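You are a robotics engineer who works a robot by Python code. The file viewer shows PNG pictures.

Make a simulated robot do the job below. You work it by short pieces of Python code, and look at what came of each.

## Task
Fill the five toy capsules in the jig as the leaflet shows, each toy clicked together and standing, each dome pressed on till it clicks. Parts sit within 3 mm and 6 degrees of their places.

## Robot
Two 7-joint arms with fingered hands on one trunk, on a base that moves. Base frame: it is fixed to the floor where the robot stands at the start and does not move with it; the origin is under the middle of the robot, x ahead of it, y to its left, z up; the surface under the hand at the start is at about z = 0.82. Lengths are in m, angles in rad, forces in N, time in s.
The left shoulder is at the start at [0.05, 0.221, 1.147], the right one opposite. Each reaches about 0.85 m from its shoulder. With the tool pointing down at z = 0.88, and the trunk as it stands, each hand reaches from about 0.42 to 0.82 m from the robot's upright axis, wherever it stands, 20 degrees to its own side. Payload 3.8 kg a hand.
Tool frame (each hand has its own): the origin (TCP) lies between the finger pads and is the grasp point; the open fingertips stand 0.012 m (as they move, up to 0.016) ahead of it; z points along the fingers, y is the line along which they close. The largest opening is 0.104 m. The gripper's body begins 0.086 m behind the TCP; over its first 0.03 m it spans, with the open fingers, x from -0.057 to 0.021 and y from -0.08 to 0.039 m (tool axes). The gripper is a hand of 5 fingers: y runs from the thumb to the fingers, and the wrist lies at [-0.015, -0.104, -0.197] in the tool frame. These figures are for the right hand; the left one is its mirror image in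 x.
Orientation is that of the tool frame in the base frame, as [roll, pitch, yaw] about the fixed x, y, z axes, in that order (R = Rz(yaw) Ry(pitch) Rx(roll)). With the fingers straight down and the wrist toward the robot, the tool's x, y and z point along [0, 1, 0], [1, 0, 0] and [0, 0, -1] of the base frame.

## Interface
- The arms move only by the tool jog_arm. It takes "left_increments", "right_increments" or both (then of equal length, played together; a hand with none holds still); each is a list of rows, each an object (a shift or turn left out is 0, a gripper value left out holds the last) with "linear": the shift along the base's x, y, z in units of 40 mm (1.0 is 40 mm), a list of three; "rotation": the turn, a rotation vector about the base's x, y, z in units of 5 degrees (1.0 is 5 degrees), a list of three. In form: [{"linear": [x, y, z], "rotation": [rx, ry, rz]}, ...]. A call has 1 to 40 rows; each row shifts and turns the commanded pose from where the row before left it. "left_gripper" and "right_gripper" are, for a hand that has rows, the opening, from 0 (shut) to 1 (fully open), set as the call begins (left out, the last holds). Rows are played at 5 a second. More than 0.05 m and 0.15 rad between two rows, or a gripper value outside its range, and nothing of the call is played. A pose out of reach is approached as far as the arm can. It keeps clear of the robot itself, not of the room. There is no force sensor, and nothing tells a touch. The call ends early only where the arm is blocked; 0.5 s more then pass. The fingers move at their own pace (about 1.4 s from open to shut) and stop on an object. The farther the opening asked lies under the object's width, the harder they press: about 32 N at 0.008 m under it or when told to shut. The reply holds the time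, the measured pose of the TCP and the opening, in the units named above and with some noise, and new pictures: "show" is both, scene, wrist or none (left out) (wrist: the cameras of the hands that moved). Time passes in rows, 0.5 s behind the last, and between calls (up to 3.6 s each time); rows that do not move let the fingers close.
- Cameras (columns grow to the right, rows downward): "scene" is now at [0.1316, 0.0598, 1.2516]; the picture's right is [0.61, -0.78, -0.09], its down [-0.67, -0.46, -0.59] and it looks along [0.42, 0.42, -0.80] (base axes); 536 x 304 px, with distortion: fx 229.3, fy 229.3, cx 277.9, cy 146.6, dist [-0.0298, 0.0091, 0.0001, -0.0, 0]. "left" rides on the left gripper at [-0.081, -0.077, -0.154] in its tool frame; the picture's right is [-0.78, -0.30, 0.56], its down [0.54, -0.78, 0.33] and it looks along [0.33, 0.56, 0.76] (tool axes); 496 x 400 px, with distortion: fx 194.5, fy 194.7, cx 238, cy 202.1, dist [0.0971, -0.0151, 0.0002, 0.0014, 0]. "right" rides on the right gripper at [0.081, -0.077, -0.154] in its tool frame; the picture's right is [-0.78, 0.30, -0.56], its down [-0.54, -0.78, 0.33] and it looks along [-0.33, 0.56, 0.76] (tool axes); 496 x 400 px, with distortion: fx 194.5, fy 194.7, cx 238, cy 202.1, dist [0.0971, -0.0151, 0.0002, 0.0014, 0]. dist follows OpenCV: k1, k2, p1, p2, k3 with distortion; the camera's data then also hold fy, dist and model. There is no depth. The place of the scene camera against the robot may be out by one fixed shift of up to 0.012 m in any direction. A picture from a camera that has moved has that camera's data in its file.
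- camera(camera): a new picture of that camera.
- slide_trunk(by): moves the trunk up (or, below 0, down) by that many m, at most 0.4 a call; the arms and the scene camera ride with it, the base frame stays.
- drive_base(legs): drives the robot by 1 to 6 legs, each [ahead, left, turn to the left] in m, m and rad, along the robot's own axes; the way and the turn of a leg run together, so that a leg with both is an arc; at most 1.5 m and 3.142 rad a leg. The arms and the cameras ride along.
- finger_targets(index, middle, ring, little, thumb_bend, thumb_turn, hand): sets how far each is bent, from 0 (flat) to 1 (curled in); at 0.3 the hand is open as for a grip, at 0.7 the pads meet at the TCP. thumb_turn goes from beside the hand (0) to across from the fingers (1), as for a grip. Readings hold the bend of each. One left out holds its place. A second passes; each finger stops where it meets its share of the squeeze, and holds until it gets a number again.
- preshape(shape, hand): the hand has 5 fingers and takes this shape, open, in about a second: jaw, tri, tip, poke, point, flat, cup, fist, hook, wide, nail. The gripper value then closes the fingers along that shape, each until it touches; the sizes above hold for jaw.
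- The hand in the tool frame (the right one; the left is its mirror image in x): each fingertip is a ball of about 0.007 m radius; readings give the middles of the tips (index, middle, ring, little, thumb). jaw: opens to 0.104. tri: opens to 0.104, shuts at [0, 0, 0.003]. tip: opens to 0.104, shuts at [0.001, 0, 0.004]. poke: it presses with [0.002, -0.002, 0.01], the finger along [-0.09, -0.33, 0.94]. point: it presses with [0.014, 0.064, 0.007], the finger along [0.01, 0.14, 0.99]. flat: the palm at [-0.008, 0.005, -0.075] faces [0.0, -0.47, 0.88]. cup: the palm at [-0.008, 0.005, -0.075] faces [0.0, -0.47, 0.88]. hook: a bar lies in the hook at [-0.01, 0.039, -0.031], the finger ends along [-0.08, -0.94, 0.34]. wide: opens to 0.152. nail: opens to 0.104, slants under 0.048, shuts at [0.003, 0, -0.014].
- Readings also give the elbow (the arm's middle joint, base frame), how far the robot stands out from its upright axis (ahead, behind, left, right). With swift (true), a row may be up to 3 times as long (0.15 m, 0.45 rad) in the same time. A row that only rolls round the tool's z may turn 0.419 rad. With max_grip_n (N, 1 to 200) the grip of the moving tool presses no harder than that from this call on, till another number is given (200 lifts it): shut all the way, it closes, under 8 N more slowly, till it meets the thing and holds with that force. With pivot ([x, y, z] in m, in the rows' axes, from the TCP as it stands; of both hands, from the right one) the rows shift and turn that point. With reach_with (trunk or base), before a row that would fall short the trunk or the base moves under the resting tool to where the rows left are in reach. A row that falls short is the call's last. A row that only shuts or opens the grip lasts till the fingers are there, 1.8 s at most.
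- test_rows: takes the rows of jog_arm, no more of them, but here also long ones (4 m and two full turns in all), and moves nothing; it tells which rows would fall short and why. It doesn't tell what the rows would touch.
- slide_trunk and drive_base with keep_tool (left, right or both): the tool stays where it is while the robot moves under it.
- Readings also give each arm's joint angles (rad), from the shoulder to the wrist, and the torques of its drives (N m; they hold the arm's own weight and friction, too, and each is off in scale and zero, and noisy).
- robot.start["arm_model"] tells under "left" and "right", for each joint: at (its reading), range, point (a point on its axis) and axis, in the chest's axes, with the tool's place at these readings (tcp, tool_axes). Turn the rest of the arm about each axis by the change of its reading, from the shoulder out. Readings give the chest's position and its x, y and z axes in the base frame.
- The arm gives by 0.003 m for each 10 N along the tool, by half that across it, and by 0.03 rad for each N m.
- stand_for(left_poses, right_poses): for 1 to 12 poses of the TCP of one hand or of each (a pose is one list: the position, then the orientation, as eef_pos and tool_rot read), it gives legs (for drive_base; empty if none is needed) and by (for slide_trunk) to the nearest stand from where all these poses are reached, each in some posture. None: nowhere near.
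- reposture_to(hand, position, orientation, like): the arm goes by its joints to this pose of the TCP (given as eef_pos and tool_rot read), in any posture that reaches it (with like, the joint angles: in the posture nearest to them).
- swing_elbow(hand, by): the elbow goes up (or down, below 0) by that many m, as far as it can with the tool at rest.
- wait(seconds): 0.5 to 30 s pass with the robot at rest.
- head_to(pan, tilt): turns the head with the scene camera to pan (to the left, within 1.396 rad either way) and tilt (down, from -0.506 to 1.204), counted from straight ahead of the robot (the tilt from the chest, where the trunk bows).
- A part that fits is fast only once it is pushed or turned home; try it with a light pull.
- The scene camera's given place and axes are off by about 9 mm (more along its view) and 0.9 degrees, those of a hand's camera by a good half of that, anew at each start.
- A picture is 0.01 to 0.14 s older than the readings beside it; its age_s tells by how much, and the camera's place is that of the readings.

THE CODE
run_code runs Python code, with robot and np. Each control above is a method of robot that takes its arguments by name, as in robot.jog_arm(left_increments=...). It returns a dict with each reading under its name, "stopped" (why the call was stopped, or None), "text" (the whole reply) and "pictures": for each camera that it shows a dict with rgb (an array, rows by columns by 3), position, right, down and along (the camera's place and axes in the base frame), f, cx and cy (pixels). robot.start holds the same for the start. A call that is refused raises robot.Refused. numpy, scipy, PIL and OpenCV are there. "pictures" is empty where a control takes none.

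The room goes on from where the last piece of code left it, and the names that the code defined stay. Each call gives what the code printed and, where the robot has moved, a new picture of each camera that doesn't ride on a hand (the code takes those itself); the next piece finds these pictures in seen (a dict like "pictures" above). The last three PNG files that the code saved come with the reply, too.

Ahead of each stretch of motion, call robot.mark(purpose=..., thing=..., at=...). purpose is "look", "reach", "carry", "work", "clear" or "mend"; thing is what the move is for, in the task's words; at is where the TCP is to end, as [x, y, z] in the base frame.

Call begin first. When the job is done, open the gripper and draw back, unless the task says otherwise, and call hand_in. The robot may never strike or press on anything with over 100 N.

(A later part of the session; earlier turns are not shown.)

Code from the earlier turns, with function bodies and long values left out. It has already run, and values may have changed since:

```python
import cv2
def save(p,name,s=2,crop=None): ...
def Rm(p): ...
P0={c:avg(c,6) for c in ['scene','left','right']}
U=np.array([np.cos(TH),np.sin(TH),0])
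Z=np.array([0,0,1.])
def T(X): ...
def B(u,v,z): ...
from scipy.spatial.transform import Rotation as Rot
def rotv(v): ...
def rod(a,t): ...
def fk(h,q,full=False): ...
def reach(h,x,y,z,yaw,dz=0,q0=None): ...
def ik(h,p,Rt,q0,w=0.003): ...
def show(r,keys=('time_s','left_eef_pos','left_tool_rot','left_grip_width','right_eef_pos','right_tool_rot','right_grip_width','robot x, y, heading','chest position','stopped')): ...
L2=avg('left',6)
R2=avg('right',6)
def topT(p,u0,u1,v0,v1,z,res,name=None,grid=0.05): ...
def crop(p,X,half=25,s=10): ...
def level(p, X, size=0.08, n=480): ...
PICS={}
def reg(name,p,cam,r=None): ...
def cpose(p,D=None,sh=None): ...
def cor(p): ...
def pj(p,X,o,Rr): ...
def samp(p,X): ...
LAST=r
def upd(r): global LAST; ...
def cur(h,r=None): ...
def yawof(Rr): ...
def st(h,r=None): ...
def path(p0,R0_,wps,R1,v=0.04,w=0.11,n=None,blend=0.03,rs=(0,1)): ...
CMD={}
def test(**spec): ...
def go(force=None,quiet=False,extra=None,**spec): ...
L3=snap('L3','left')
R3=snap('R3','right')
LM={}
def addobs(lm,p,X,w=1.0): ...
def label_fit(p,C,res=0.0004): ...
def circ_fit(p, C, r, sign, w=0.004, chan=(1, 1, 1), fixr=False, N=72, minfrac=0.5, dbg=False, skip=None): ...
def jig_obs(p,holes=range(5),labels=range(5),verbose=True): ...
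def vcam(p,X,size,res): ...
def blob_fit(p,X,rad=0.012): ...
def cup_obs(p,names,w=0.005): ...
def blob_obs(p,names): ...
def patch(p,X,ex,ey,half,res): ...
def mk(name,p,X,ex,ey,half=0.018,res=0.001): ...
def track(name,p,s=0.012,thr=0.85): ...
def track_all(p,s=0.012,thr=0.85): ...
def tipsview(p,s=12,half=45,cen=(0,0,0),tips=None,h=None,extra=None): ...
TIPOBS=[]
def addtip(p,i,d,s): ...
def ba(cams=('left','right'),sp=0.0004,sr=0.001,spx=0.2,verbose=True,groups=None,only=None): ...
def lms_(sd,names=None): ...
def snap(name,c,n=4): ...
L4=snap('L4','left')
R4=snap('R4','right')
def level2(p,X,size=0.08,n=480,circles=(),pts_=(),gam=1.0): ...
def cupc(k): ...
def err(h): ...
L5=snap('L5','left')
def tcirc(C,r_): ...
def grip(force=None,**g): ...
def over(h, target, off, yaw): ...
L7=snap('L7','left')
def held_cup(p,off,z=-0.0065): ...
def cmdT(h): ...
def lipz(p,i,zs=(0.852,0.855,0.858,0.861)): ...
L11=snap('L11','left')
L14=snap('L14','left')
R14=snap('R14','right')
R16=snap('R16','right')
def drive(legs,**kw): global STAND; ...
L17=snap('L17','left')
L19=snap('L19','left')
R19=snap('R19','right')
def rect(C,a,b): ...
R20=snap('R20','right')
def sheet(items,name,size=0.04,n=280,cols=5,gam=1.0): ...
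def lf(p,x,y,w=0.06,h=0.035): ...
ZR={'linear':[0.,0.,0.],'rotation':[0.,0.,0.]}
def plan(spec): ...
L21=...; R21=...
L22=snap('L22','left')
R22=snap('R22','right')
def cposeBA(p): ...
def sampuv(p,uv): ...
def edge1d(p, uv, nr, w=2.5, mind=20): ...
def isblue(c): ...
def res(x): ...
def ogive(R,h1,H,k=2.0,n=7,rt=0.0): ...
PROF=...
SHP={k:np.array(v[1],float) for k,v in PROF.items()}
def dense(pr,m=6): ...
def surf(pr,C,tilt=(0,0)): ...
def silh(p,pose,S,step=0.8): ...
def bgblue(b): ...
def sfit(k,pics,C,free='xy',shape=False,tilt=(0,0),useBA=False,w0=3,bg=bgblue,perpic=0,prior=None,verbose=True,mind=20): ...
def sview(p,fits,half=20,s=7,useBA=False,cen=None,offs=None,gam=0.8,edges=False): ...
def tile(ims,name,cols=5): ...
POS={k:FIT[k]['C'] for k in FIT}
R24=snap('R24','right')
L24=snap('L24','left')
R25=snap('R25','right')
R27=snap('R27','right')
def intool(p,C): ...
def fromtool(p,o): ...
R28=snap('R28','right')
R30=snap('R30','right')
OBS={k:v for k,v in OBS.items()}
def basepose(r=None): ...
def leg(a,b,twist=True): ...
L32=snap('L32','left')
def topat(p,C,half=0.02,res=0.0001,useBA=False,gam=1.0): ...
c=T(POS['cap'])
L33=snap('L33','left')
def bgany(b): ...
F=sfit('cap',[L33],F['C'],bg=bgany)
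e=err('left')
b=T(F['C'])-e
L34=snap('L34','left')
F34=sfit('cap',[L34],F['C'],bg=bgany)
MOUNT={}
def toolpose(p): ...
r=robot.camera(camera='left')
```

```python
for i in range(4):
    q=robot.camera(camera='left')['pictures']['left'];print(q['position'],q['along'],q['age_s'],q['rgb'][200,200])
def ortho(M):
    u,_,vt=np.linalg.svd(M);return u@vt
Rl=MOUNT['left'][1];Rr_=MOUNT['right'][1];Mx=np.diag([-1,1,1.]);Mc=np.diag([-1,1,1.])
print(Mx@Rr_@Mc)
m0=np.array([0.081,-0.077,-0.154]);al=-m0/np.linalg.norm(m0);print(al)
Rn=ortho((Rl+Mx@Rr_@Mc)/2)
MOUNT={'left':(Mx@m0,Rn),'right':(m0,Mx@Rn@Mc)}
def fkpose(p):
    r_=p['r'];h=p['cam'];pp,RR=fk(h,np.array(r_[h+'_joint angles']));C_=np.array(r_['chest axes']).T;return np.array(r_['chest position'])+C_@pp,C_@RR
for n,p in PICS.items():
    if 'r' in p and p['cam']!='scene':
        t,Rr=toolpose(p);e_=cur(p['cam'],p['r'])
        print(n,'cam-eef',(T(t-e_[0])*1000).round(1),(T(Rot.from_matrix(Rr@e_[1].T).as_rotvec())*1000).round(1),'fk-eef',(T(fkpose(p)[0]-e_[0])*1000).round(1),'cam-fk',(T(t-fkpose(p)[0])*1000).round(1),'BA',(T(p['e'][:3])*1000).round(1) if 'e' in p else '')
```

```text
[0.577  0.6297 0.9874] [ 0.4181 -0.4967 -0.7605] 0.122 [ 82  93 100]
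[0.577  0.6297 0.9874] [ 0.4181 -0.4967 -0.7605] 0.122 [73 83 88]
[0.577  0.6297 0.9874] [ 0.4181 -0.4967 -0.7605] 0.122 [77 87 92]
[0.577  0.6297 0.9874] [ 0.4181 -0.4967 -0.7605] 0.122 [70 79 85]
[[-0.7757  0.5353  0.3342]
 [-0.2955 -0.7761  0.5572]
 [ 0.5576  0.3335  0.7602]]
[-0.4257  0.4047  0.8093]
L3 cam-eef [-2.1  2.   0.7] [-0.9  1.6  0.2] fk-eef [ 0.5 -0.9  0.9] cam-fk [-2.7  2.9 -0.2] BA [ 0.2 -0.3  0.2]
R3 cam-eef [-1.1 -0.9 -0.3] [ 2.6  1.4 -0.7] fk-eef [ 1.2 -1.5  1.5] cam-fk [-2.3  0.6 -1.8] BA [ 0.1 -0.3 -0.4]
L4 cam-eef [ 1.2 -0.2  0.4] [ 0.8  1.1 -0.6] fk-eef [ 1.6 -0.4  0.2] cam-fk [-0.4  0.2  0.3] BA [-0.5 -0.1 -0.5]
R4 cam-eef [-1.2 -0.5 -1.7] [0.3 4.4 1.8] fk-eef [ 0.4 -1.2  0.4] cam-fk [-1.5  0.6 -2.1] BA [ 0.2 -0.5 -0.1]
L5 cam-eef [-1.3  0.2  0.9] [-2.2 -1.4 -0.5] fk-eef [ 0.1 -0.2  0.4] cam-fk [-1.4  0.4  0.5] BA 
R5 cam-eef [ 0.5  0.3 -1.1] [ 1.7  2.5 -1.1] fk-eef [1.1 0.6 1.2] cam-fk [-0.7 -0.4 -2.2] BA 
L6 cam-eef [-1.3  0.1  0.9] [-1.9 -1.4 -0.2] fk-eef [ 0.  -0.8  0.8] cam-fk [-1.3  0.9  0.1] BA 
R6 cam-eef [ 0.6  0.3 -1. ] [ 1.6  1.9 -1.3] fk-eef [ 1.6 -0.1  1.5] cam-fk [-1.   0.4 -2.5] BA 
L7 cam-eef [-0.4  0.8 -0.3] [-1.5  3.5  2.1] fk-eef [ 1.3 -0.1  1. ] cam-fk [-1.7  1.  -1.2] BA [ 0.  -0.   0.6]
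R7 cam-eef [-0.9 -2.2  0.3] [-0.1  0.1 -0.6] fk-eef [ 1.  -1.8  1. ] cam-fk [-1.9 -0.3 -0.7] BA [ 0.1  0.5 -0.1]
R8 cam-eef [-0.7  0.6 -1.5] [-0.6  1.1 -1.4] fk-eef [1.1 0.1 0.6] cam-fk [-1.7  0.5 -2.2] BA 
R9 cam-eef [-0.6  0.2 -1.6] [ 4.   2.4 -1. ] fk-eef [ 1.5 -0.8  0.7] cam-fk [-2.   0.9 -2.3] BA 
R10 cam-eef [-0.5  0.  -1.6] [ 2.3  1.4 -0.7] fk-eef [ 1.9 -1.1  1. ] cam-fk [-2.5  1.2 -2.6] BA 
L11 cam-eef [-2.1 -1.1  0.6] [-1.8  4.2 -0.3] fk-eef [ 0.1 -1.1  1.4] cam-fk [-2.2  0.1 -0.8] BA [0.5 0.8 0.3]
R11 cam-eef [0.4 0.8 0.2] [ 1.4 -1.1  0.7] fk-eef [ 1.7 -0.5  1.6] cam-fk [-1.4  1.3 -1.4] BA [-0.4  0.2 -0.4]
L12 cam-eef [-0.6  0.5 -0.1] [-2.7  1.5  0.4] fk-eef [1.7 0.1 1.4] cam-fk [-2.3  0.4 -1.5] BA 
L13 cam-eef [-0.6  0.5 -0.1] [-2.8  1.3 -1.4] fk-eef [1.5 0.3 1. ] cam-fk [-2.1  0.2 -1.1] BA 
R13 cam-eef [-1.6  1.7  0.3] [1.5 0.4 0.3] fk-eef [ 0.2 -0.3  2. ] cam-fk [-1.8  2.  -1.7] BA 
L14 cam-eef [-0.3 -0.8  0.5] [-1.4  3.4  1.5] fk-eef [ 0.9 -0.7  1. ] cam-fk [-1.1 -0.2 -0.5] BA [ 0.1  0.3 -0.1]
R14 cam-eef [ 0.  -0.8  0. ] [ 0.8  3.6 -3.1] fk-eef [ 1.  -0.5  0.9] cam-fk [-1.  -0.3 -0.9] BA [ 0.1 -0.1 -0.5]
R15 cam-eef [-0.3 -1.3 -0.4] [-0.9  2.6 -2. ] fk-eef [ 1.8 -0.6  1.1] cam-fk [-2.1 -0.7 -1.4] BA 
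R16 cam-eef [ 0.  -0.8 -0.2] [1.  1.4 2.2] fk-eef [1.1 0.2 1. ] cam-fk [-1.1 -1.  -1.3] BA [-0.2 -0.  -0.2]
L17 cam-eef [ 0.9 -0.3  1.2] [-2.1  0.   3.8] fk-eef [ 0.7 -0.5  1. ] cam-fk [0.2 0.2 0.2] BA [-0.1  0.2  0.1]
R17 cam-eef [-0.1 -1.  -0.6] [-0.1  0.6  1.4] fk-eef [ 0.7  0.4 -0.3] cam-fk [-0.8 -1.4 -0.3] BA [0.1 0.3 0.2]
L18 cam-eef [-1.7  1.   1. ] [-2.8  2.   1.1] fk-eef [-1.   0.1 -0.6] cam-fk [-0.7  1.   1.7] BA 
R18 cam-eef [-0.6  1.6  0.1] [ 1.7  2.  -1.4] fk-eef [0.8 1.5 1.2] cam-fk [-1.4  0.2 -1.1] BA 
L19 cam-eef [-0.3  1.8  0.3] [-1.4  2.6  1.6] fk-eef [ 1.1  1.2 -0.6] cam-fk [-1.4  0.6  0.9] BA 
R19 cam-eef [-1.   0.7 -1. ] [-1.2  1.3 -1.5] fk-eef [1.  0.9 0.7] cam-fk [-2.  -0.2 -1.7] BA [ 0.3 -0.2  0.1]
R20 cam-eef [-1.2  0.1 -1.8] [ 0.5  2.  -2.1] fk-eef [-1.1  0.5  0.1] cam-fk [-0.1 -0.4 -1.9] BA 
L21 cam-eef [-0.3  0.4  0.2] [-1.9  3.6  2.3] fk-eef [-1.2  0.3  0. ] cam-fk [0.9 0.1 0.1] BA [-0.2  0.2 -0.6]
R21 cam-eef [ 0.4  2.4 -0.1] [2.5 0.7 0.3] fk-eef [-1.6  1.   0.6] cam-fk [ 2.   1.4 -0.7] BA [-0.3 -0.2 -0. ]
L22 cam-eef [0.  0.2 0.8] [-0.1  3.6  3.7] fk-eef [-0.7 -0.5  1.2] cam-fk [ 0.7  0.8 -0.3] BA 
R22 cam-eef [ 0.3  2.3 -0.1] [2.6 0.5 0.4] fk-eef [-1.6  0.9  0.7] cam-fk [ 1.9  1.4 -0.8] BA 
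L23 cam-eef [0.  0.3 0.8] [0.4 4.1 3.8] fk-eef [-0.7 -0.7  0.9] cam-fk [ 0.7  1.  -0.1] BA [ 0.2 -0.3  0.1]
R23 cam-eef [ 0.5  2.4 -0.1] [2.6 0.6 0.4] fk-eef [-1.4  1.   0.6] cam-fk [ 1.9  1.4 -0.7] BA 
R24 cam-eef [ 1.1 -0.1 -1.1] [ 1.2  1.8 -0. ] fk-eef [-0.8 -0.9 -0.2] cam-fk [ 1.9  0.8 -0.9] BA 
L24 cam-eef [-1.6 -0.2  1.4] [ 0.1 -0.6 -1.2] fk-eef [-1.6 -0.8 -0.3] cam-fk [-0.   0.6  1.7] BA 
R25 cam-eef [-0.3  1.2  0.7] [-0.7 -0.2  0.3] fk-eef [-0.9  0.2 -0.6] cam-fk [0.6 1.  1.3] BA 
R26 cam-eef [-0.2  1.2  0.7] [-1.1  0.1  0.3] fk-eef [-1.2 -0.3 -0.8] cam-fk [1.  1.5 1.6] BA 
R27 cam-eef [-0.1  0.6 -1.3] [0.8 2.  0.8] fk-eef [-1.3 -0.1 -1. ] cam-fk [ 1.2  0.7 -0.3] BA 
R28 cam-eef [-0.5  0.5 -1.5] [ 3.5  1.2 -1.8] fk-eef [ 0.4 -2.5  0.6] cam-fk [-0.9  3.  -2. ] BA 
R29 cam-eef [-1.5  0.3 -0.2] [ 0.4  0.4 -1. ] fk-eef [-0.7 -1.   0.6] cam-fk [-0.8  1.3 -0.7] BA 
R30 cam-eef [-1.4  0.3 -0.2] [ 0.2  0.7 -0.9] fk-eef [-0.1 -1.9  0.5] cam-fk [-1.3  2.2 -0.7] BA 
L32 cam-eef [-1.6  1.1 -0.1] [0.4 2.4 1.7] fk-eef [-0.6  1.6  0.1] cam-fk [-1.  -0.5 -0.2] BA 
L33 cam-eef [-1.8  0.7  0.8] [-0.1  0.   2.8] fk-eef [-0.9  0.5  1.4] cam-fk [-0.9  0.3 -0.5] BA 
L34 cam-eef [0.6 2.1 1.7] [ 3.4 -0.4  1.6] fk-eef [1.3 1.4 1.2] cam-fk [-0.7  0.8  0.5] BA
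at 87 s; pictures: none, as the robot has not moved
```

```python
new=[]
for (nm,X,uv,s),i in zip(TIPOBS,(0,1,4,0,1,4)):
    p=PICS[nm];t,Rr=toolpose(p);new.append((nm,t+Rr@np.array(p['r'][p['cam']+'_fingertips'][i]),uv,s if i!=4 else 3.0))
TIPOBS[:]=new
import re
def tipsview(p,s=12,half=45,cen=(0,0,0),extra=None,gam=0.7):
    h=p['cam'];t,Rr=toolpose(p);o,Rc=cpose(p)
    c=pj(p,t+Rr@np.array(cen),o,Rc)[0].round().astype(int);x0,y0=c-half
    im=cv2.copyMakeBorder(np.clip(p['rgb'],0,255).astype(np.uint8),200,200,200,200,cv2.BORDER_CONSTANT)
    im=cv2.resize(im[y0+200:y0+200+2*half,x0+200:x0+200+2*half],None,fx=s,fy=s,interpolation=cv2.INTER_CUBIC);im=(255*(im/255.)**gam).astype(np.uint8)
    def dr(X,col):
        for a in (pj(p,X,o,Rc)-[x0,y0]+0.5)*s-0.5: cv2.circle(im,(int(round(a[0])),int(round(a[1]))),1,col,-1)
    th=np.linspace(0,2*np.pi,28)
    for i in (0,1,4):
        X=t+Rr@np.array(p['r'][h+'_fingertips'][i]);d=X-o;d/=np.linalg.norm(d);a=np.cross(d,Z);a/=np.linalg.norm(a);b=np.cross(d,a)
        dr(X+0.007*(np.cos(th)[:,None]*a+np.sin(th)[:,None]*b),(255,0,255));dr(X,(255,255,0))
    for X in (extra or []): dr(X,(0,255,255))
    cv2.putText(im,p['name'],(4,14),0,0.5,(255,255,255),1)
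    return im
def here(h):
    p=robot.camera(camera=h)['pictures'][h];q=dict(cam=h,p0=np.array(p['position']),R0=ortho(Rm(p).T));return toolpose(q)
def err(h): return T(here(h)[0]-CMD[h][0])
def st(h,r=None):
    r=r or LAST;p,Rr=here(h)
    print(h,'T',T(p),'yaw %.1f'%np.degrees(yawof(Rr)),'tilt',np.degrees(T(Rr[:,2])[:2]).round(2),'w',r[h+'_grip_width'],'q',r[h+'_joint angles'],'t',r['time_s'],('err',(T(p-CMD[h][0])*1000).round(1)) if h in CMD else '')
def go(force=None,extra=None,**spec):
    for h in spec:
        if h not in CMD: CMD[h]=here(h)
    pl=plan(spec);kw={h+'_increments':x[0] for h,x in pl.items()}
    t=robot.test_rows(**kw)['text']
    if 'every row is in reach' not in t and not extra: raise RuntimeError(t)
    for h,a in spec.items():
        if a.get('grip') is not None: kw[h+'_gripper']=float(a['grip'])
    if force: kw['max_grip_n']=force
    if extra: kw.update(extra)
    r=upd(robot.jog_arm(**kw))
    for h,x in pl.items():
        CMD[h]=(x[1],x[2])
        if r.get('stopped'): CMD.pop(h)
        st(h)
    return r
# near parts seen from the new stand
LM['pink2']=POS['pink']+0.008*Z
blob_obs(L32,['pine','stem','nose','otop','pink2']);blob_obs(R30,['pink2'])
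sd=ba(only=['L32','L3','R3','L4','L11']);lms_(sd,['cap','otop','stem','h0','pine'])
tile([tipsview(p,8,20,(0,y,0)) for p,y in ((L2,0.057),(L3,0.048),(L4,0.045),(L24,0.042),(L33,0.028),(L34,0.028),(R3,0.048),(R4,0.045),(R16,0.042),(R24,0.026))],'a.png')
```

```text
L32 pine [-1.9  1.3 -0.6] r11.0 | stem [-3.6 -2.6  4.2] r7.4 | otop [-4.2 -1.  -0.9] r8.5 | pink2 [-1.2  0.6  0.1] r9.7
R30 
left mount mm/mrad [-3.7  0.   2.4  2.2  3.   9.7] +- [0.5 0.4 0.7 1.  0.9 0.7]
right mount mm/mrad [-3.8 -2.3  4.6  1.6  0.8 -6.9] +- [0.4 0.4 0.7 0.9 0.9 0.8]
tips [[-0.4, 0.4], [-0.0, 0.4], [-0.3, 3.4], [-0.0, -0.4], [-0.6, -0.0], [-2.0, 1.9]]
stand 0 [-0.9 -2.1  0.5 -0.1 -0.3  0.3]
stand 2 [ 0.1 -0.7  0.3  0.7 -0.   0.8]
stand 4 [ 2.1  2.7  0.1 -0.1 -0.2 -2.9]
L11 11 rms 0.13 [ 0.3  0.6  0.4  0.7 -1.   2.3] []
L3 10 rms 0.16 [ 0.4 -0.5  0.1 -0.9 -0.9 -0.7] []
L32 3 rms 0.73 [ 0.   0.   0.  -0.1 -0.3 -0.2] [('pine', [-0.2, -1.8])]
L4 3 rms 0.16 [-0.5 -0.  -0.5 -0.3  1.  -0. ] []
R3 22 rms 0.11 [ 0.1 -0.1 -0.4 -1.  -0.   1.7] []
cap [0.8201 0.3225 0.8259] [1.3 0.7 1.3]
h0 [0.3489 0.3506 0.8374] [0.4 0.4 0.8]
otop [0.7436 0.5298 0.8236] [0.8 0.9 1.2]
pine [0.5331 0.311  0.8307] [0.5 0.4 0.8]
stem [0.4313 0.462  0.828 ] [0.5 0.5 1. ]
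Traceback (most recent call last):
  File "code56", line 47, in <module>
    tile([tipsview(p,8,20,(0,y,0)) for p,y in ((L2,0.057),(L3,0.048),(L4,0.045),(L24,0.042),(L33,0.028),(L34,0.028),(R3,0.048),(R4,0.045),(R16,0.042),(R24,0.026))],'a.png')
          ~~~~~~~~^^^^^^^^^^^^^^^^
  File "code56", line 16, in tipsview
    X=t+Rr@np.array(p['r'][h+'_fingertips'][i]);d=X-o;d/=np.linalg.norm(d);a=np.cross(d,Z);a/=np.linalg.norm(a);b=np.cross(d,a)
                    ~^^^^^
KeyError: 'r'
at 87 s; pictures: none, as the robot has not moved
```

```python
for k in [k for k in OBS if k[1]=='L32' and k[0] in ('pine','stem')]: OBS.pop(k)
F=sfit('cap',[L33,L34,L17,L14,L4],F34['C'],'xy',True,bg=bgany,perpic=3);SHP['cap']=F['a']
F33=sfit('cap',[L33],F34['C'],bg=bgany);F34=sfit('cap',[L34],F34['C'],bg=bgany);print(intool(L34,F34['C']),err('left'))
tile([sview(L33,[F33],22,10),sview(L34,[F34],22,10),tipsview(L34,6,37)[:440,:440]],'b.png')
tile([tipsview(p,8,20,(0,y,0)) for p,y in ((L5,0.045),(L3,0.048),(L4,0.045),(L24,0.042),(L33,0.028),(L34,0.028),(R3,0.048),(R4,0.045),(R16,0.042),(R24,0.026))],'a.png')
```

```text
cap T [0.8217 0.3238 0.819 ] tilt [0. 0.] sd [1.56 0.48 0.   0.   0.  ] shape [12.7  5.8 11.3] [('L33', np.float64(0.9), 0.02, 0.5), ('L34', np.float64(0.56), -0.11, 0.28), ('L17', np.float64(1.0), 0.16, 0.21), ('L14', np.float64(1.0), 0.08, 0.26), ('L4', np.float64(0.95), -0.03, 0.38)]
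cap T [0.8181 0.3231 0.819 ] tilt [0. 0.] sd [0.07 0.08 0.   0.   0.  ] shape [12.7  5.8 11.3] [('L33', np.float64(0.88), 0.06, 0.49)]
cap T [0.8189 0.3234 0.819 ] tilt [0. 0.] sd [0.08 0.09 0.   0.   0.  ] shape [12.7  5.8 11.3] [('L34', np.float64(0.56), -0.04, 0.27)]
[ 0.0037 -0.0008  0.0144] [-0.0022  0.0011  0.0028]
at 87 s; pictures: b.png, a.png
```

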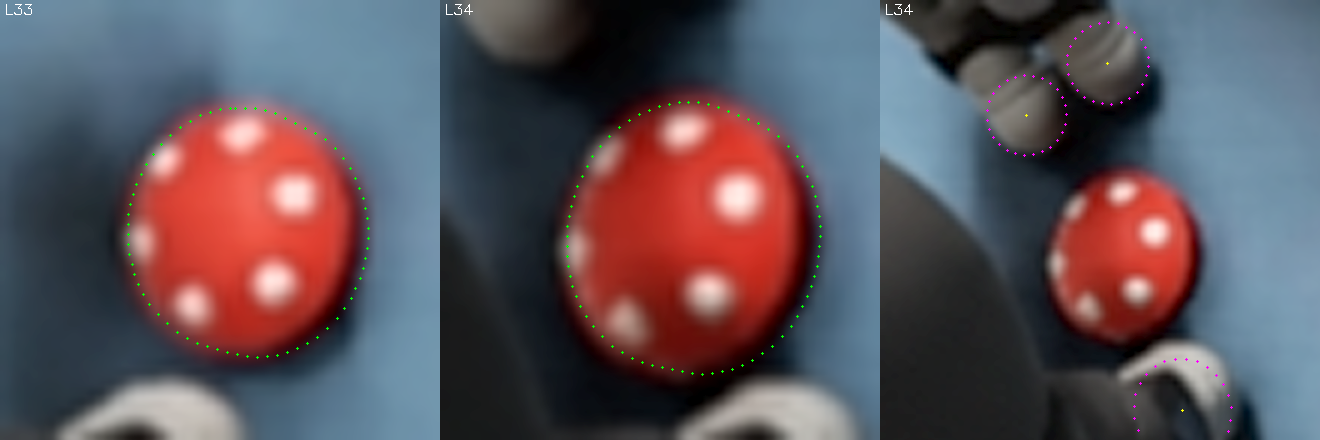

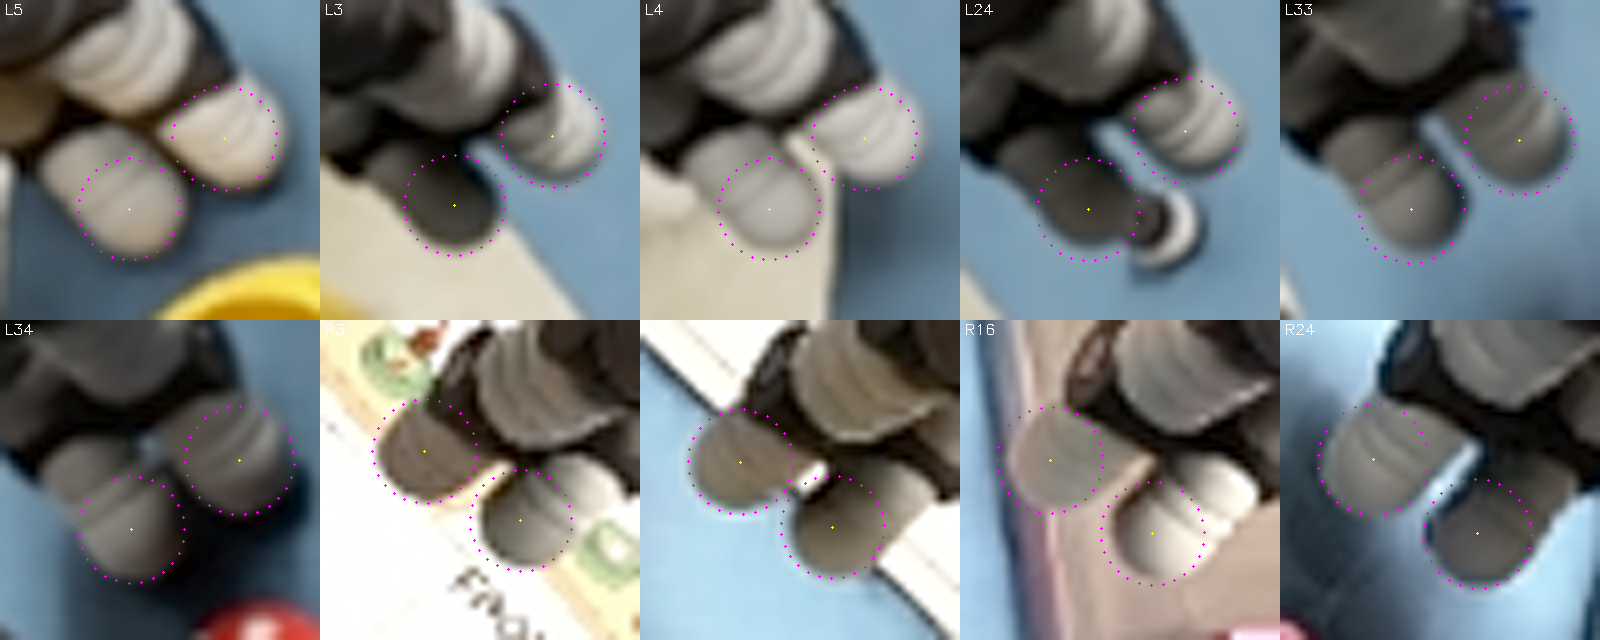

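```python
SHP['cap']=np.array([13.0,5.5,13.0])
t,Rr=here('left');d=T(Rr@np.array([0.0034,-0.0005,0]))
go(left=dict(wps=[cmdT('left')+d+[0,0,-0.0024]]))
L35=snap('L35','left');F35=sfit('cap',[L35],F34['C'],bg=bgany);print(intool(L35,F35['C']),LAST['left_joint torques'])
def squeeze(h,force,n=4):
    r=upd(robot.jog_arm(**{h+'_increments':[ZR]*n,h+'_gripper':0.0,'max_grip_n':force}));st(h);print('   tips',[r[h+'_fingertips'][i] for i in (0,1,4)],r[h+'_bend'])
squeeze('left',5,6)
L36=snap('L36','left');F36=sfit('cap',[L36],F35['C'],bg=bgany);print(intool(L36,F36['C']))
tile([sview(L35,[F35],28,10),sview(L36,[F36],28,10)],'a.png')
```

```text
left T [0.817  0.3233 0.8315] yaw -99.8 tilt [0.15 0.11] w 0.0415 q [0.288, 0.923, -0.281, 1.216, 1.107, -0.757, -0.232] t 87.7 ('err', array([-3.8,  1.3,  3.3]))
cap T [0.8185 0.3248 0.819 ] tilt [0. 0.] sd [0.08 0.09 0.   0.   0.  ] shape [13.   5.5 13. ] [('L35', np.float64(0.61), 0.17, 0.35)]
[ 0.0012 -0.0017  0.0125] [7.65, 10.01, 5.65, 0.64, -0.33, 0.26, -0.15]
left T [0.8179 0.3233 0.8322] yaw -99.8 tilt [0.23 0.06] w 0.0156 q [0.288, 0.925, -0.279, 1.216, 1.108, -0.759, -0.232] t 89.5 ('err', array([-2.9,  1.2,  4. ]))
   tips [[-0.0089, 0.0111, 0.0042], [0.0087, 0.0114, 0.0039], [-0.0002, -0.0221, 0.0025]] [0.67, 0.67, 0.95, 0.96, 0.6, 1.0]
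cap T [0.8185 0.3275 0.819 ] tilt [0. 0.] sd [0.12 0.17 0.   0.   0.  ] shape [13.   5.5 13. ] [('L36', np.float64(0.27), 0.01, 0.21)]
[-0.0001 -0.0042  0.0132]
at 89 s; pictures: scene, a.png
```

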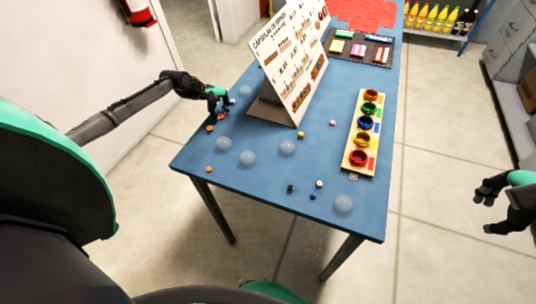

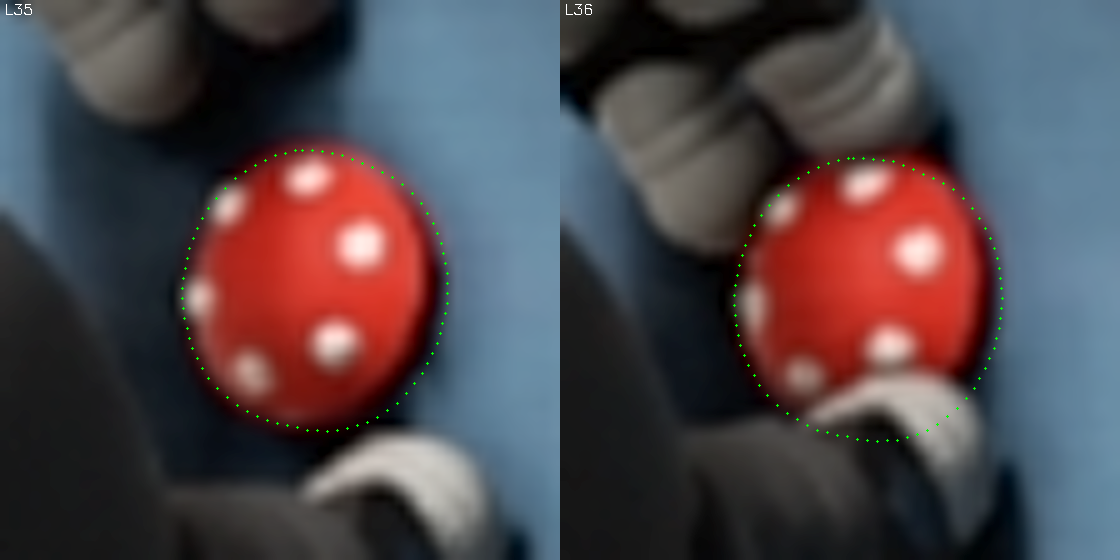

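```python
robot.mark(purpose='carry',thing='mushroom cap onto its stem',at=list(POS['stem']+0.028*Z))
go(left=dict(wps=[cmdT('left')+[0,0,0.02]],v=0.008))
L37=snap('L37','left');print(LAST['left_fingertips'])
o36=intool(L36,F36['C'])
tile([sview(L36,[F36],28,10),sview(L37,[dict(F36,C=fromtool(L37,o36))],28,10)],'a.png')
```

```text
left T [0.818  0.3233 0.8499] yaw -99.9 tilt [0.23 0.03] w 0.0072 q [0.269, 0.96, -0.262, 1.272, 1.108, -0.785, -0.195] t 90.8 ('err', array([-2.8,  1.3,  1.7]))
[[-0.0085, 0.0081, 0.0033], [0.0092, 0.0046, 0.003], [0.0253, -0.0059, -0.0619], [0.0367, -0.007, -0.0688], [0.0001, -0.0115, 0.0014]]
at 91 s; pictures: scene, a.png
```

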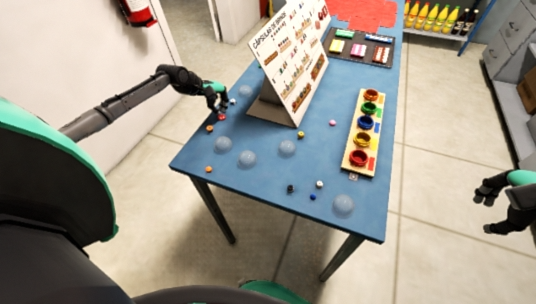

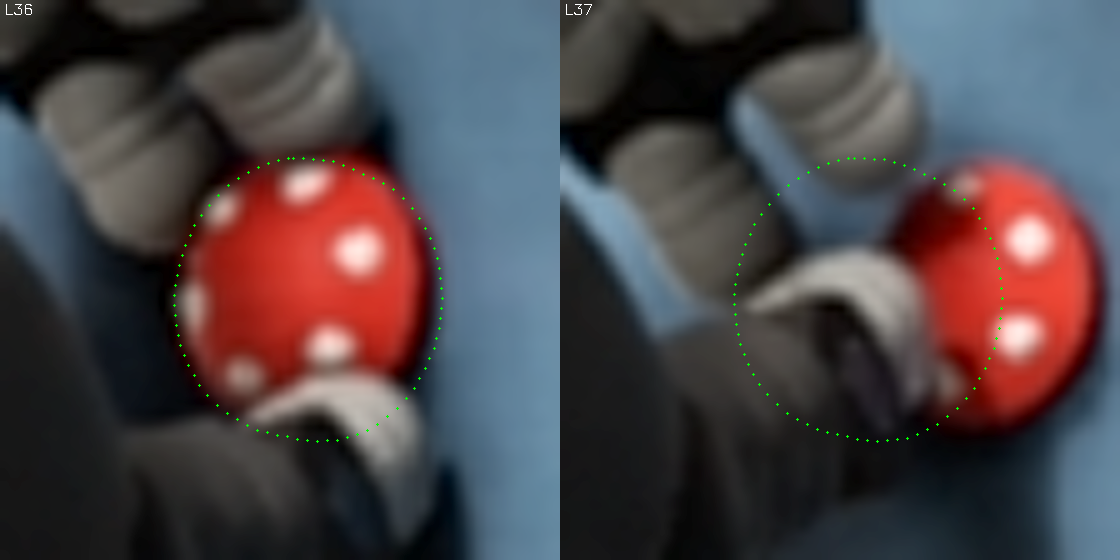

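```python
robot.mark(purpose='mend',thing='mushroom cap',at=list(POS['cap']+0.011*Z))
C=POS['cap']+0.006*Z
tile([level2(p,C,0.04,320,gam=0.7) for p in (R28,R14,R20,L7,L11,L4,L17,L34)],'a.png',4)
S37=snap('S37','scene',8);R37=snap('R37','right',8)
t,Rr=here('left')
tile([level2(R22,toolpose(L22)[0]+toolpose(L22)[1]@np.array([0,0.03,-0.01]),0.06,480),level2(R19,toolpose(L19)[0]-0.0*Z,0.12,480),level2(L21,toolpose(R21)[0],0.14,480)],'b.png')
save(R37,'c.png',2)
```

```text
at 91 s; pictures: a.png, b.png, c.png
```

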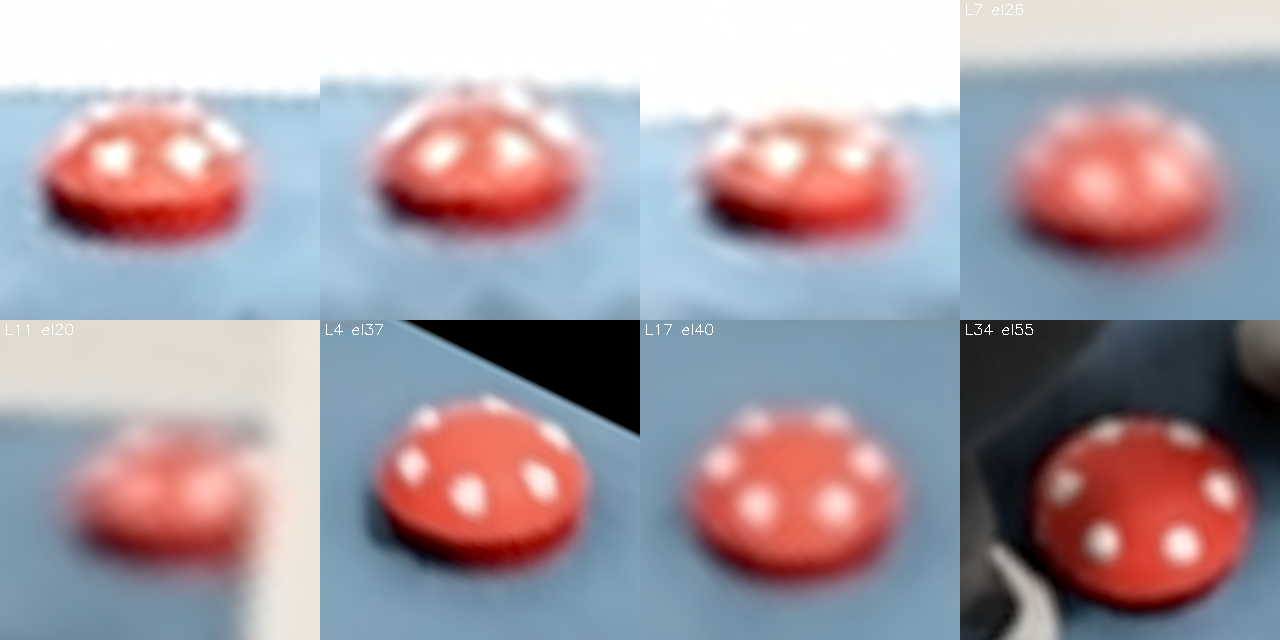

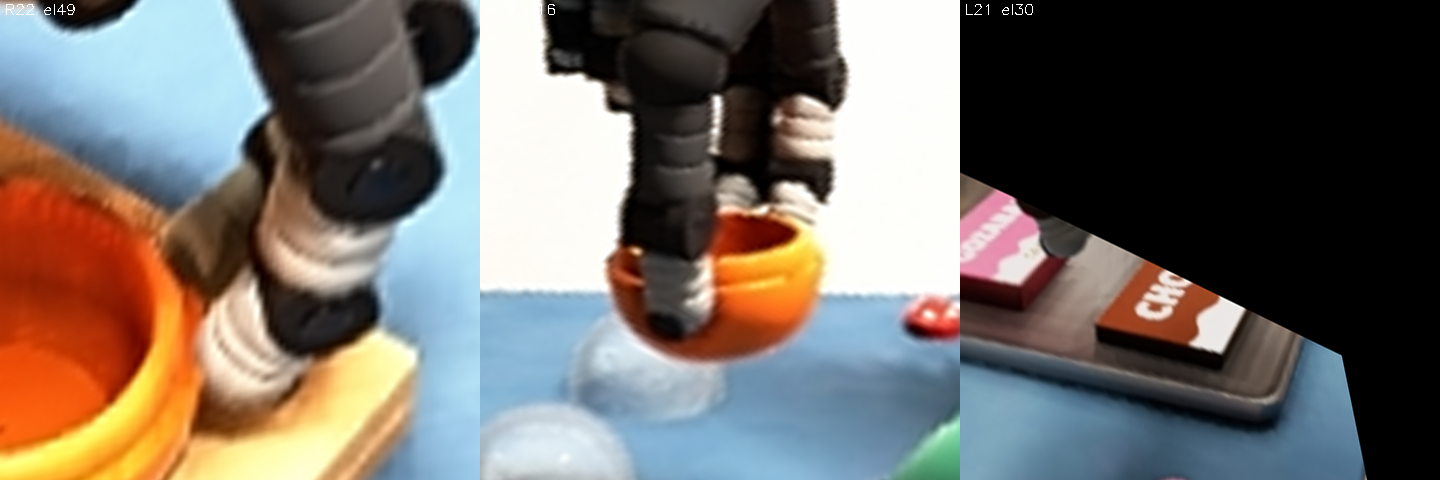

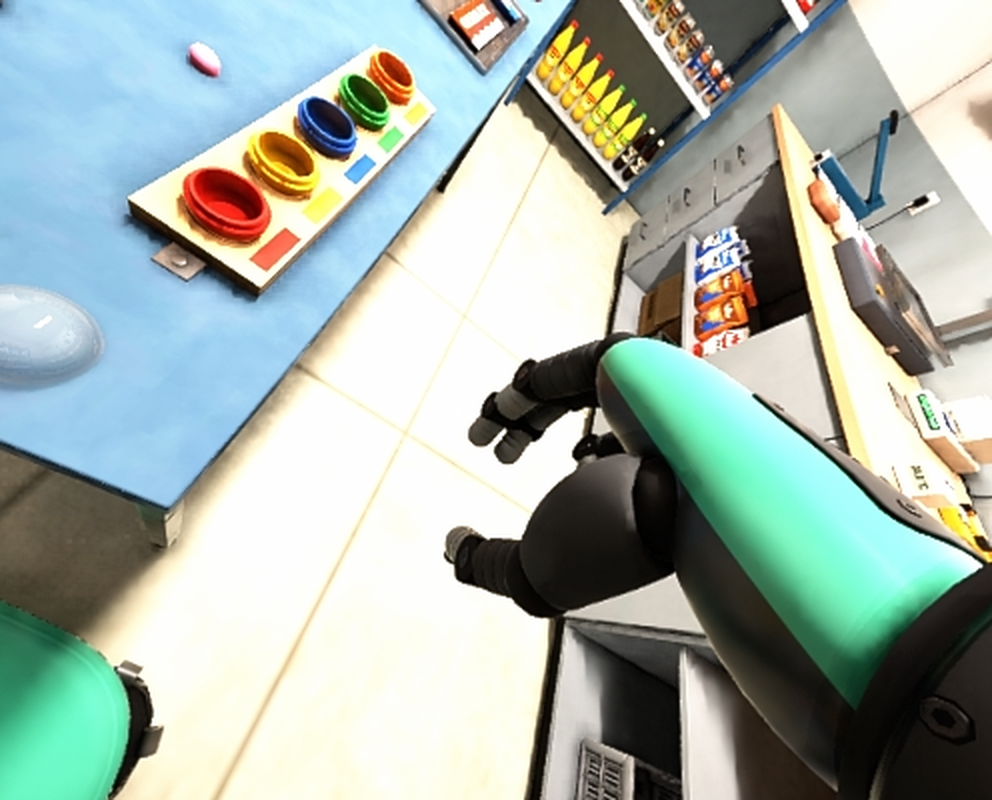

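```python
go(left=dict(wps=[cmdT('left')+[0,0,0.016]]))
upd(robot.preshape(shape='nail',hand='left'));print(LAST['left_fingertips'],LAST['left_bend'],LAST['left_grip_width'])
grip(left=0.36);print(LAST['left_fingertips'],LAST['left_bend'])
L38=snap('L38','left',6);S38=snap('S38','scene',8)
t,Rr=here('left')
tile([tipsview(L38,6,60),level2(S38,t+B(0.02,-0.03,0.02),0.16,720,gam=0.7)],'a.png')
```

```text
left T [0.8189 0.323  0.8654] yaw -99.8 tilt [0.11 0.1 ] w 0.0 q [0.262, 0.986, -0.248, 1.309, 1.114, -0.812, -0.171] t 92.5 ('err', array([-1.9,  1. ,  1.2]))
[[-0.0018, 0.0568, 0.0032], [0.0097, -0.0039, -0.0458], [0.0252, -0.0096, -0.0584], [0.0355, -0.0075, -0.0636], [0.0009, -0.056, 0.0035]] [0.31, 0.92, 0.97, 0.98, 0.33, 0.98] 0.0985
left T [0.8186 0.3238 0.865 ] yaw -99.9 tilt [ 0.26 -0.01] w 0.0366 q [0.258, 0.988, -0.246, 1.314, 1.114, -0.81, -0.168] t 95.3 ('err', array([-2.2,  1.7,  0.8]))
   tips [[-0.002, 0.0249, -0.0136], [0.0096, -0.0035, -0.047], [-0.0015, -0.0264, -0.0154]]
[[-0.002, 0.0249, -0.0136], [0.0096, -0.0035, -0.047], [0.0254, -0.0065, -0.0547], [0.0363, -0.0086, -0.0617], [-0.0015, -0.0264, -0.0154]] [0.67, 0.93, 0.95, 0.96, 0.46, 1.0]
at 95 s; pictures: scene, a.png
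```

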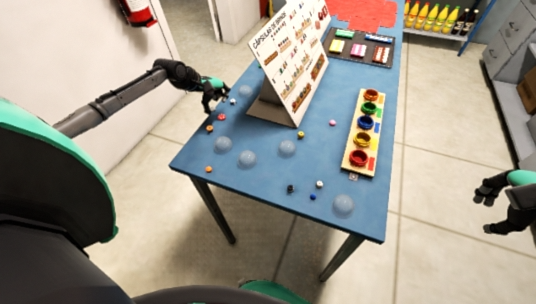

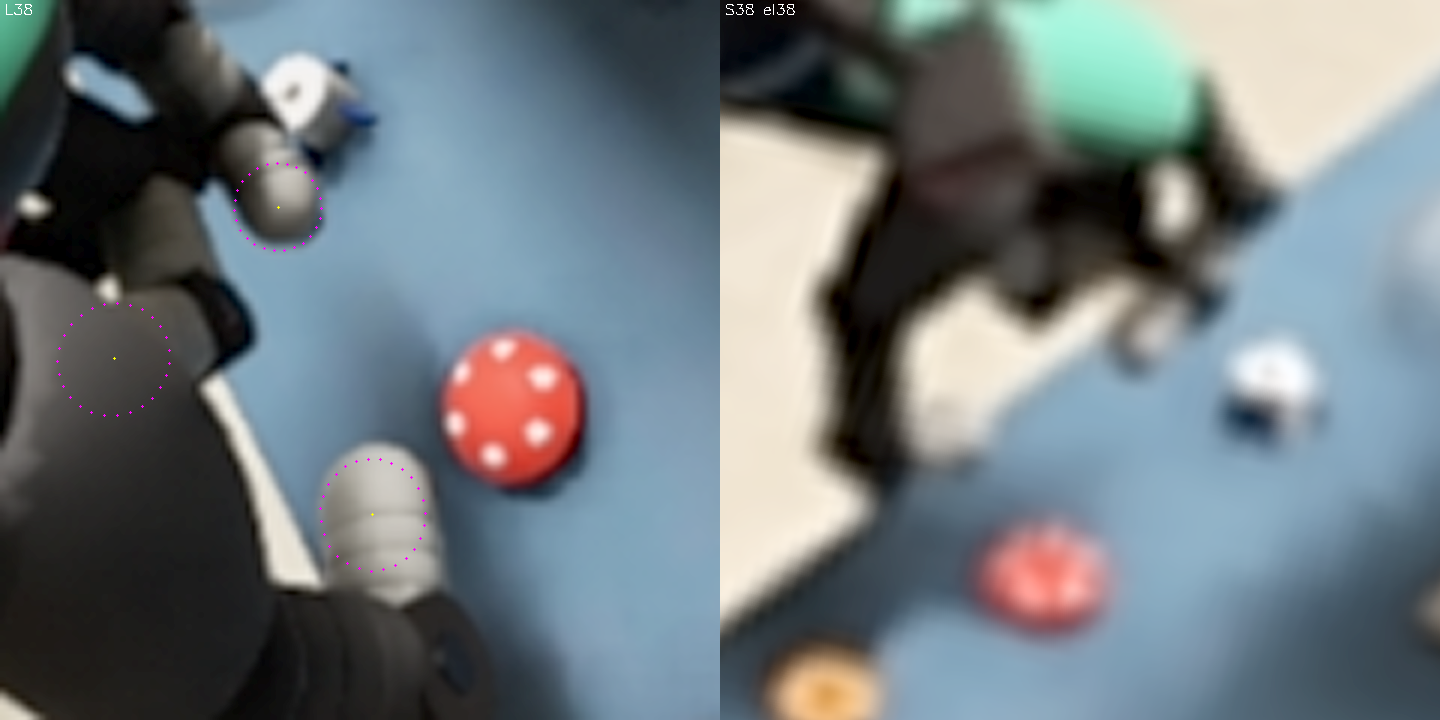

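```python
def capprof(a):
    rb,R,h1,H=a;b=H-h1;Rs=(R*R+b*b)/(2*b);ph=np.linspace(np.arcsin(min(R/Rs,1)),0.01,8)
    return [(rb,0)]+[(Rs*np.sin(x),H-Rs*(1-np.cos(x))) for x in ph]
PROF['cap']=(capprof,None);SHP['cap']=np.array([12,13.3,5.2,12.5])
F=sfit('cap',[L33,L34,L17,L14,L4,R28],F34['C']+0.002*U,'xy',True,bg=bgany,perpic=3);SHP['cap']=F['a']
F38=sfit('cap',[L38],F35['C']+B(0,0.004,0),bg=bgany,w0=5)
def mid(h):
    f_=np.array(LAST[h+'_fingertips']);return (f_[0]+f_[4])/2
t,Rr=here('left');m=mid('left');print(m,T(t+Rr@m))
d=T(F38['C']-(t+Rr@m));print(d)
c=cmdT('left')+[d[0],d[1],0]
go(left=dict(wps=[(c[0],c[1],0.835),(c[0],c[1],0.8165)],v=0.015))
L39=snap('L39','left');F39=sfit('cap',[L39],F38['C'],bg=bgany);print(intool(L39,F39['C'])-mid('left'),LAST['left_joint torques'])
tile([sview(L38,[F38],36,7),sview(L39,[F39],36,7),tipsview(L39,7,36,(0,0,-0.012))],'a.png')
```

```text
cap T [0.8192 0.3243 0.819 ] tilt [0. 0.] sd [1.59 0.52 0.   0.   0.  ] shape [12.4 12.9  6.1 11.7] [('L33', np.float64(0.85), 0.03, 0.5), ('L34', np.float64(0.56), -0.14, 0.4), ('L17', np.float64(0.96), 0.06, 0.15), ('L14', np.float64(0.96), 0.02, 0.18), ('L4', np.float64(0.69), 0.02, 0.23), ('R28', np.float64(0.81), 0.08, 0.28)]
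cap T [0.8144 0.3268 0.819 ] tilt [0. 0.] sd [0.07 0.09 0.   0.   0.  ] shape [12.4 12.9  6.1 11.7] [('L38', np.float64(0.82), -0.09, 0.48)]
[-0.0018 -0.0008 -0.0145] [0.817  0.3248 0.8795]
[-0.0025  0.002  -0.0605]
left T [0.8157 0.326  0.818 ] yaw -99.8 tilt [0.13 0.04] w 0.0374 q [0.276, 0.904, -0.283, 1.199, 1.101, -0.731, -0.246] t 96.9 ('err', array([-2.6,  2. ,  1.5]))
cap T [0.8145 0.3284 0.819 ] tilt [0. 0.] sd [0.07 0.09 0.   0.   0.  ] shape [12.4 12.9  6.1 11.7] [('L39', np.float64(0.45), 0.01, 0.27)]
[-0.     -0.0016  0.0136] [8.39, 10.69, 6.76, 2.72, 0.0, 0.64, 0.06]
at 97 s; pictures: scene, a.png
```

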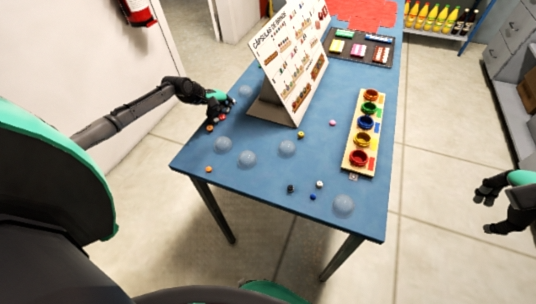

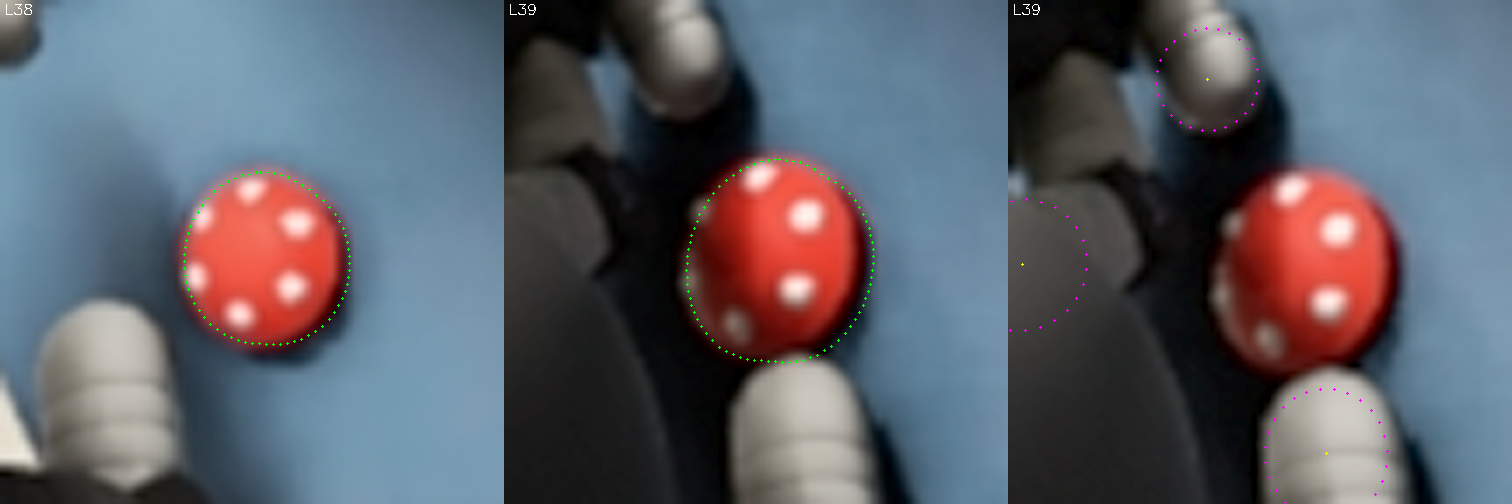

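```python
t,Rr=here('left');d=T(Rr@np.array([0,-0.001,0]))
go(left=dict(wps=[cmdT('left')+d+[0,0,-0.008]],v=0.004))
L40=snap('L40','left');F40=sfit('cap',[L40],F39['C'],bg=bgany);print(intool(L40,F40['C'])-mid('left'),LAST['left_joint torques'],LAST['left_fingertips'])
tile([sview(L40,[F40],36,7),tipsview(L40,7,36,(0,0,-0.012))],'a.png')
```

```text
left T [0.816  0.3268 0.8139] yaw -99.8 tilt [ 0.17 -0.12] w 0.038 q [0.276, 0.895, -0.283, 1.183, 1.107, -0.721, -0.262] t 97.7 ('err', array([-2.4,  1.7,  5.4]))
cap T [0.8144 0.3284 0.819 ] tilt [0. 0.] sd [0.07 0.11 0.   0.   0.  ] shape [12.4 12.9  6.1 11.7] [('L40', np.float64(0.43), -0.02, 0.48)]
[-0.0003 -0.0008  0.0095] [6.69, 9.26, 4.65, 1.07, -0.07, 0.09, -0.14] [[-0.0019, 0.0261, -0.0143], [0.0096, -0.0035, -0.047], [0.0254, -0.0065, -0.0547], [0.0363, -0.0086, -0.0617], [-0.0012, -0.0271, -0.0149]]
at 98 s; pictures: scene, a.png
```

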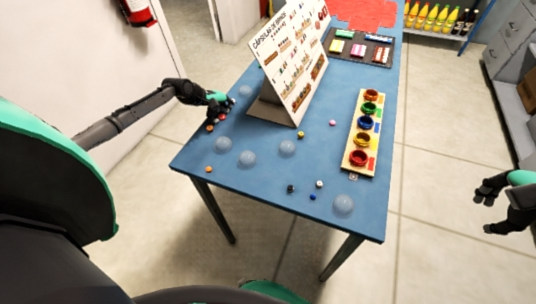

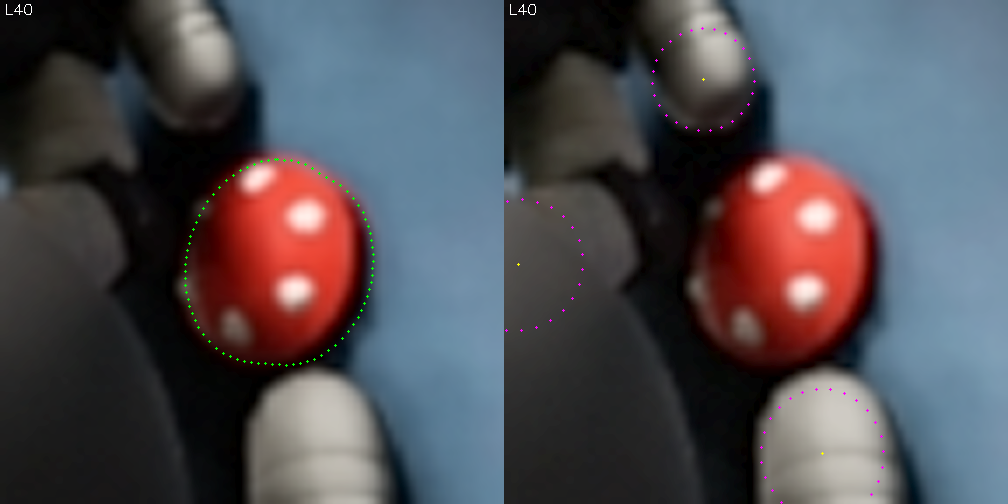

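```python
squeeze('left',5,5)
L41=snap('L41','left');F41=sfit('cap',[L41],F40['C'],bg=bgany);print(intool(L41,F41['C'])-mid('left'),LAST['left_joint torques'])
tile([sview(L41,[F41],36,7),tipsview(L41,7,36,(0,0,-0.012))],'a.png')
```

```text
left T [0.8174 0.3262 0.8138] yaw -99.7 tilt [ 0.25 -0.15] w 0.0215 q [0.278, 0.894, -0.284, 1.182, 1.105, -0.719, -0.262] t 99.3 ('err', array([-1. ,  1.2,  5.3]))
   tips [[-0.0032, 0.0171, -0.0155], [0.0088, -0.005, -0.0515], [-0.0029, -0.0194, -0.0161]] [0.72, 0.96, 0.98, 0.99, 0.5, 1.0]
cap T [0.8148 0.3259 0.819 ] tilt [0. 0.] sd [0.07 0.12 0.   0.   0.  ] shape [12.4 12.9  6.1 11.7] [('L41', np.float64(0.36), 0.03, 0.32)]
[0.0006 0.0019 0.0106] [6.9, 9.28, 5.09, 1.88, 0.05, 0.16, -0.06]
at 99 s; pictures: scene, a.png
```

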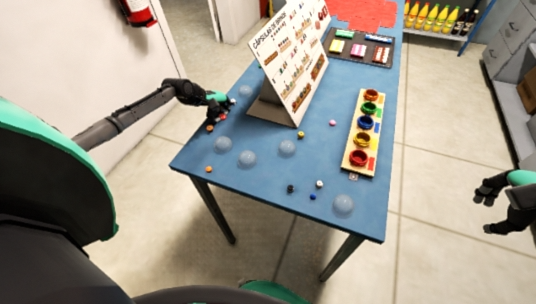

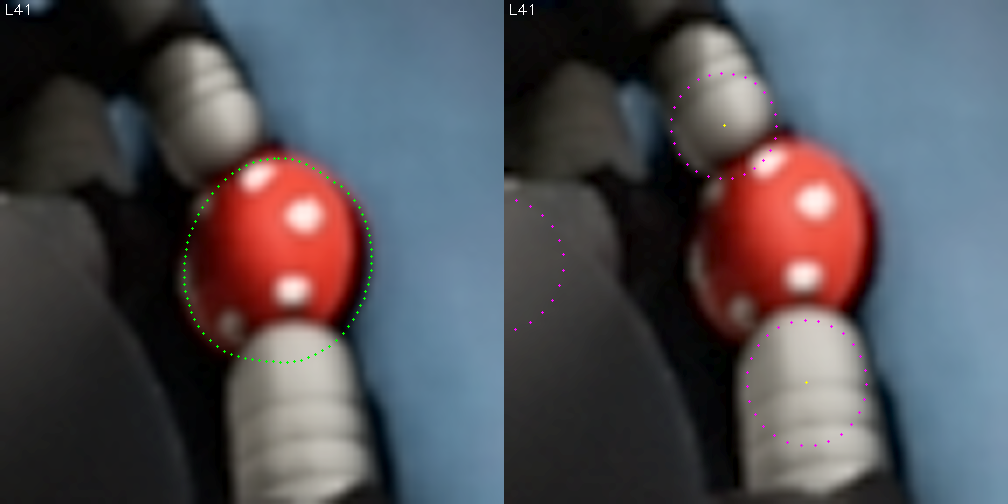

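```python
go(left=dict(wps=[cmdT('left')+[0,0,0.018]],v=0.008))
L42=snap('L42','left');print(LAST['left_fingertips'])
o41=intool(L41,F41['C'])
tile([sview(L41,[F41],36,7),sview(L42,[dict(F41,C=fromtool(L42,o41))],36,7)],'a.png')
```

```text
left T [0.8175 0.3267 0.8269] yaw -99.8 tilt [0.2  0.05] w 0.0212 q [0.262, 0.925, -0.271, 1.232, 1.101, -0.747, -0.223] t 100.4 ('err', array([-0.9,  1.6,  0.4]))
[[-0.0027, 0.0177, -0.0142], [0.0092, -0.0033, -0.0538], [0.025, -0.0062, -0.0622], [0.0359, -0.0072, -0.0682], [-0.0019, -0.0199, -0.0149]]
at 100 s; pictures: scene, a.png
```

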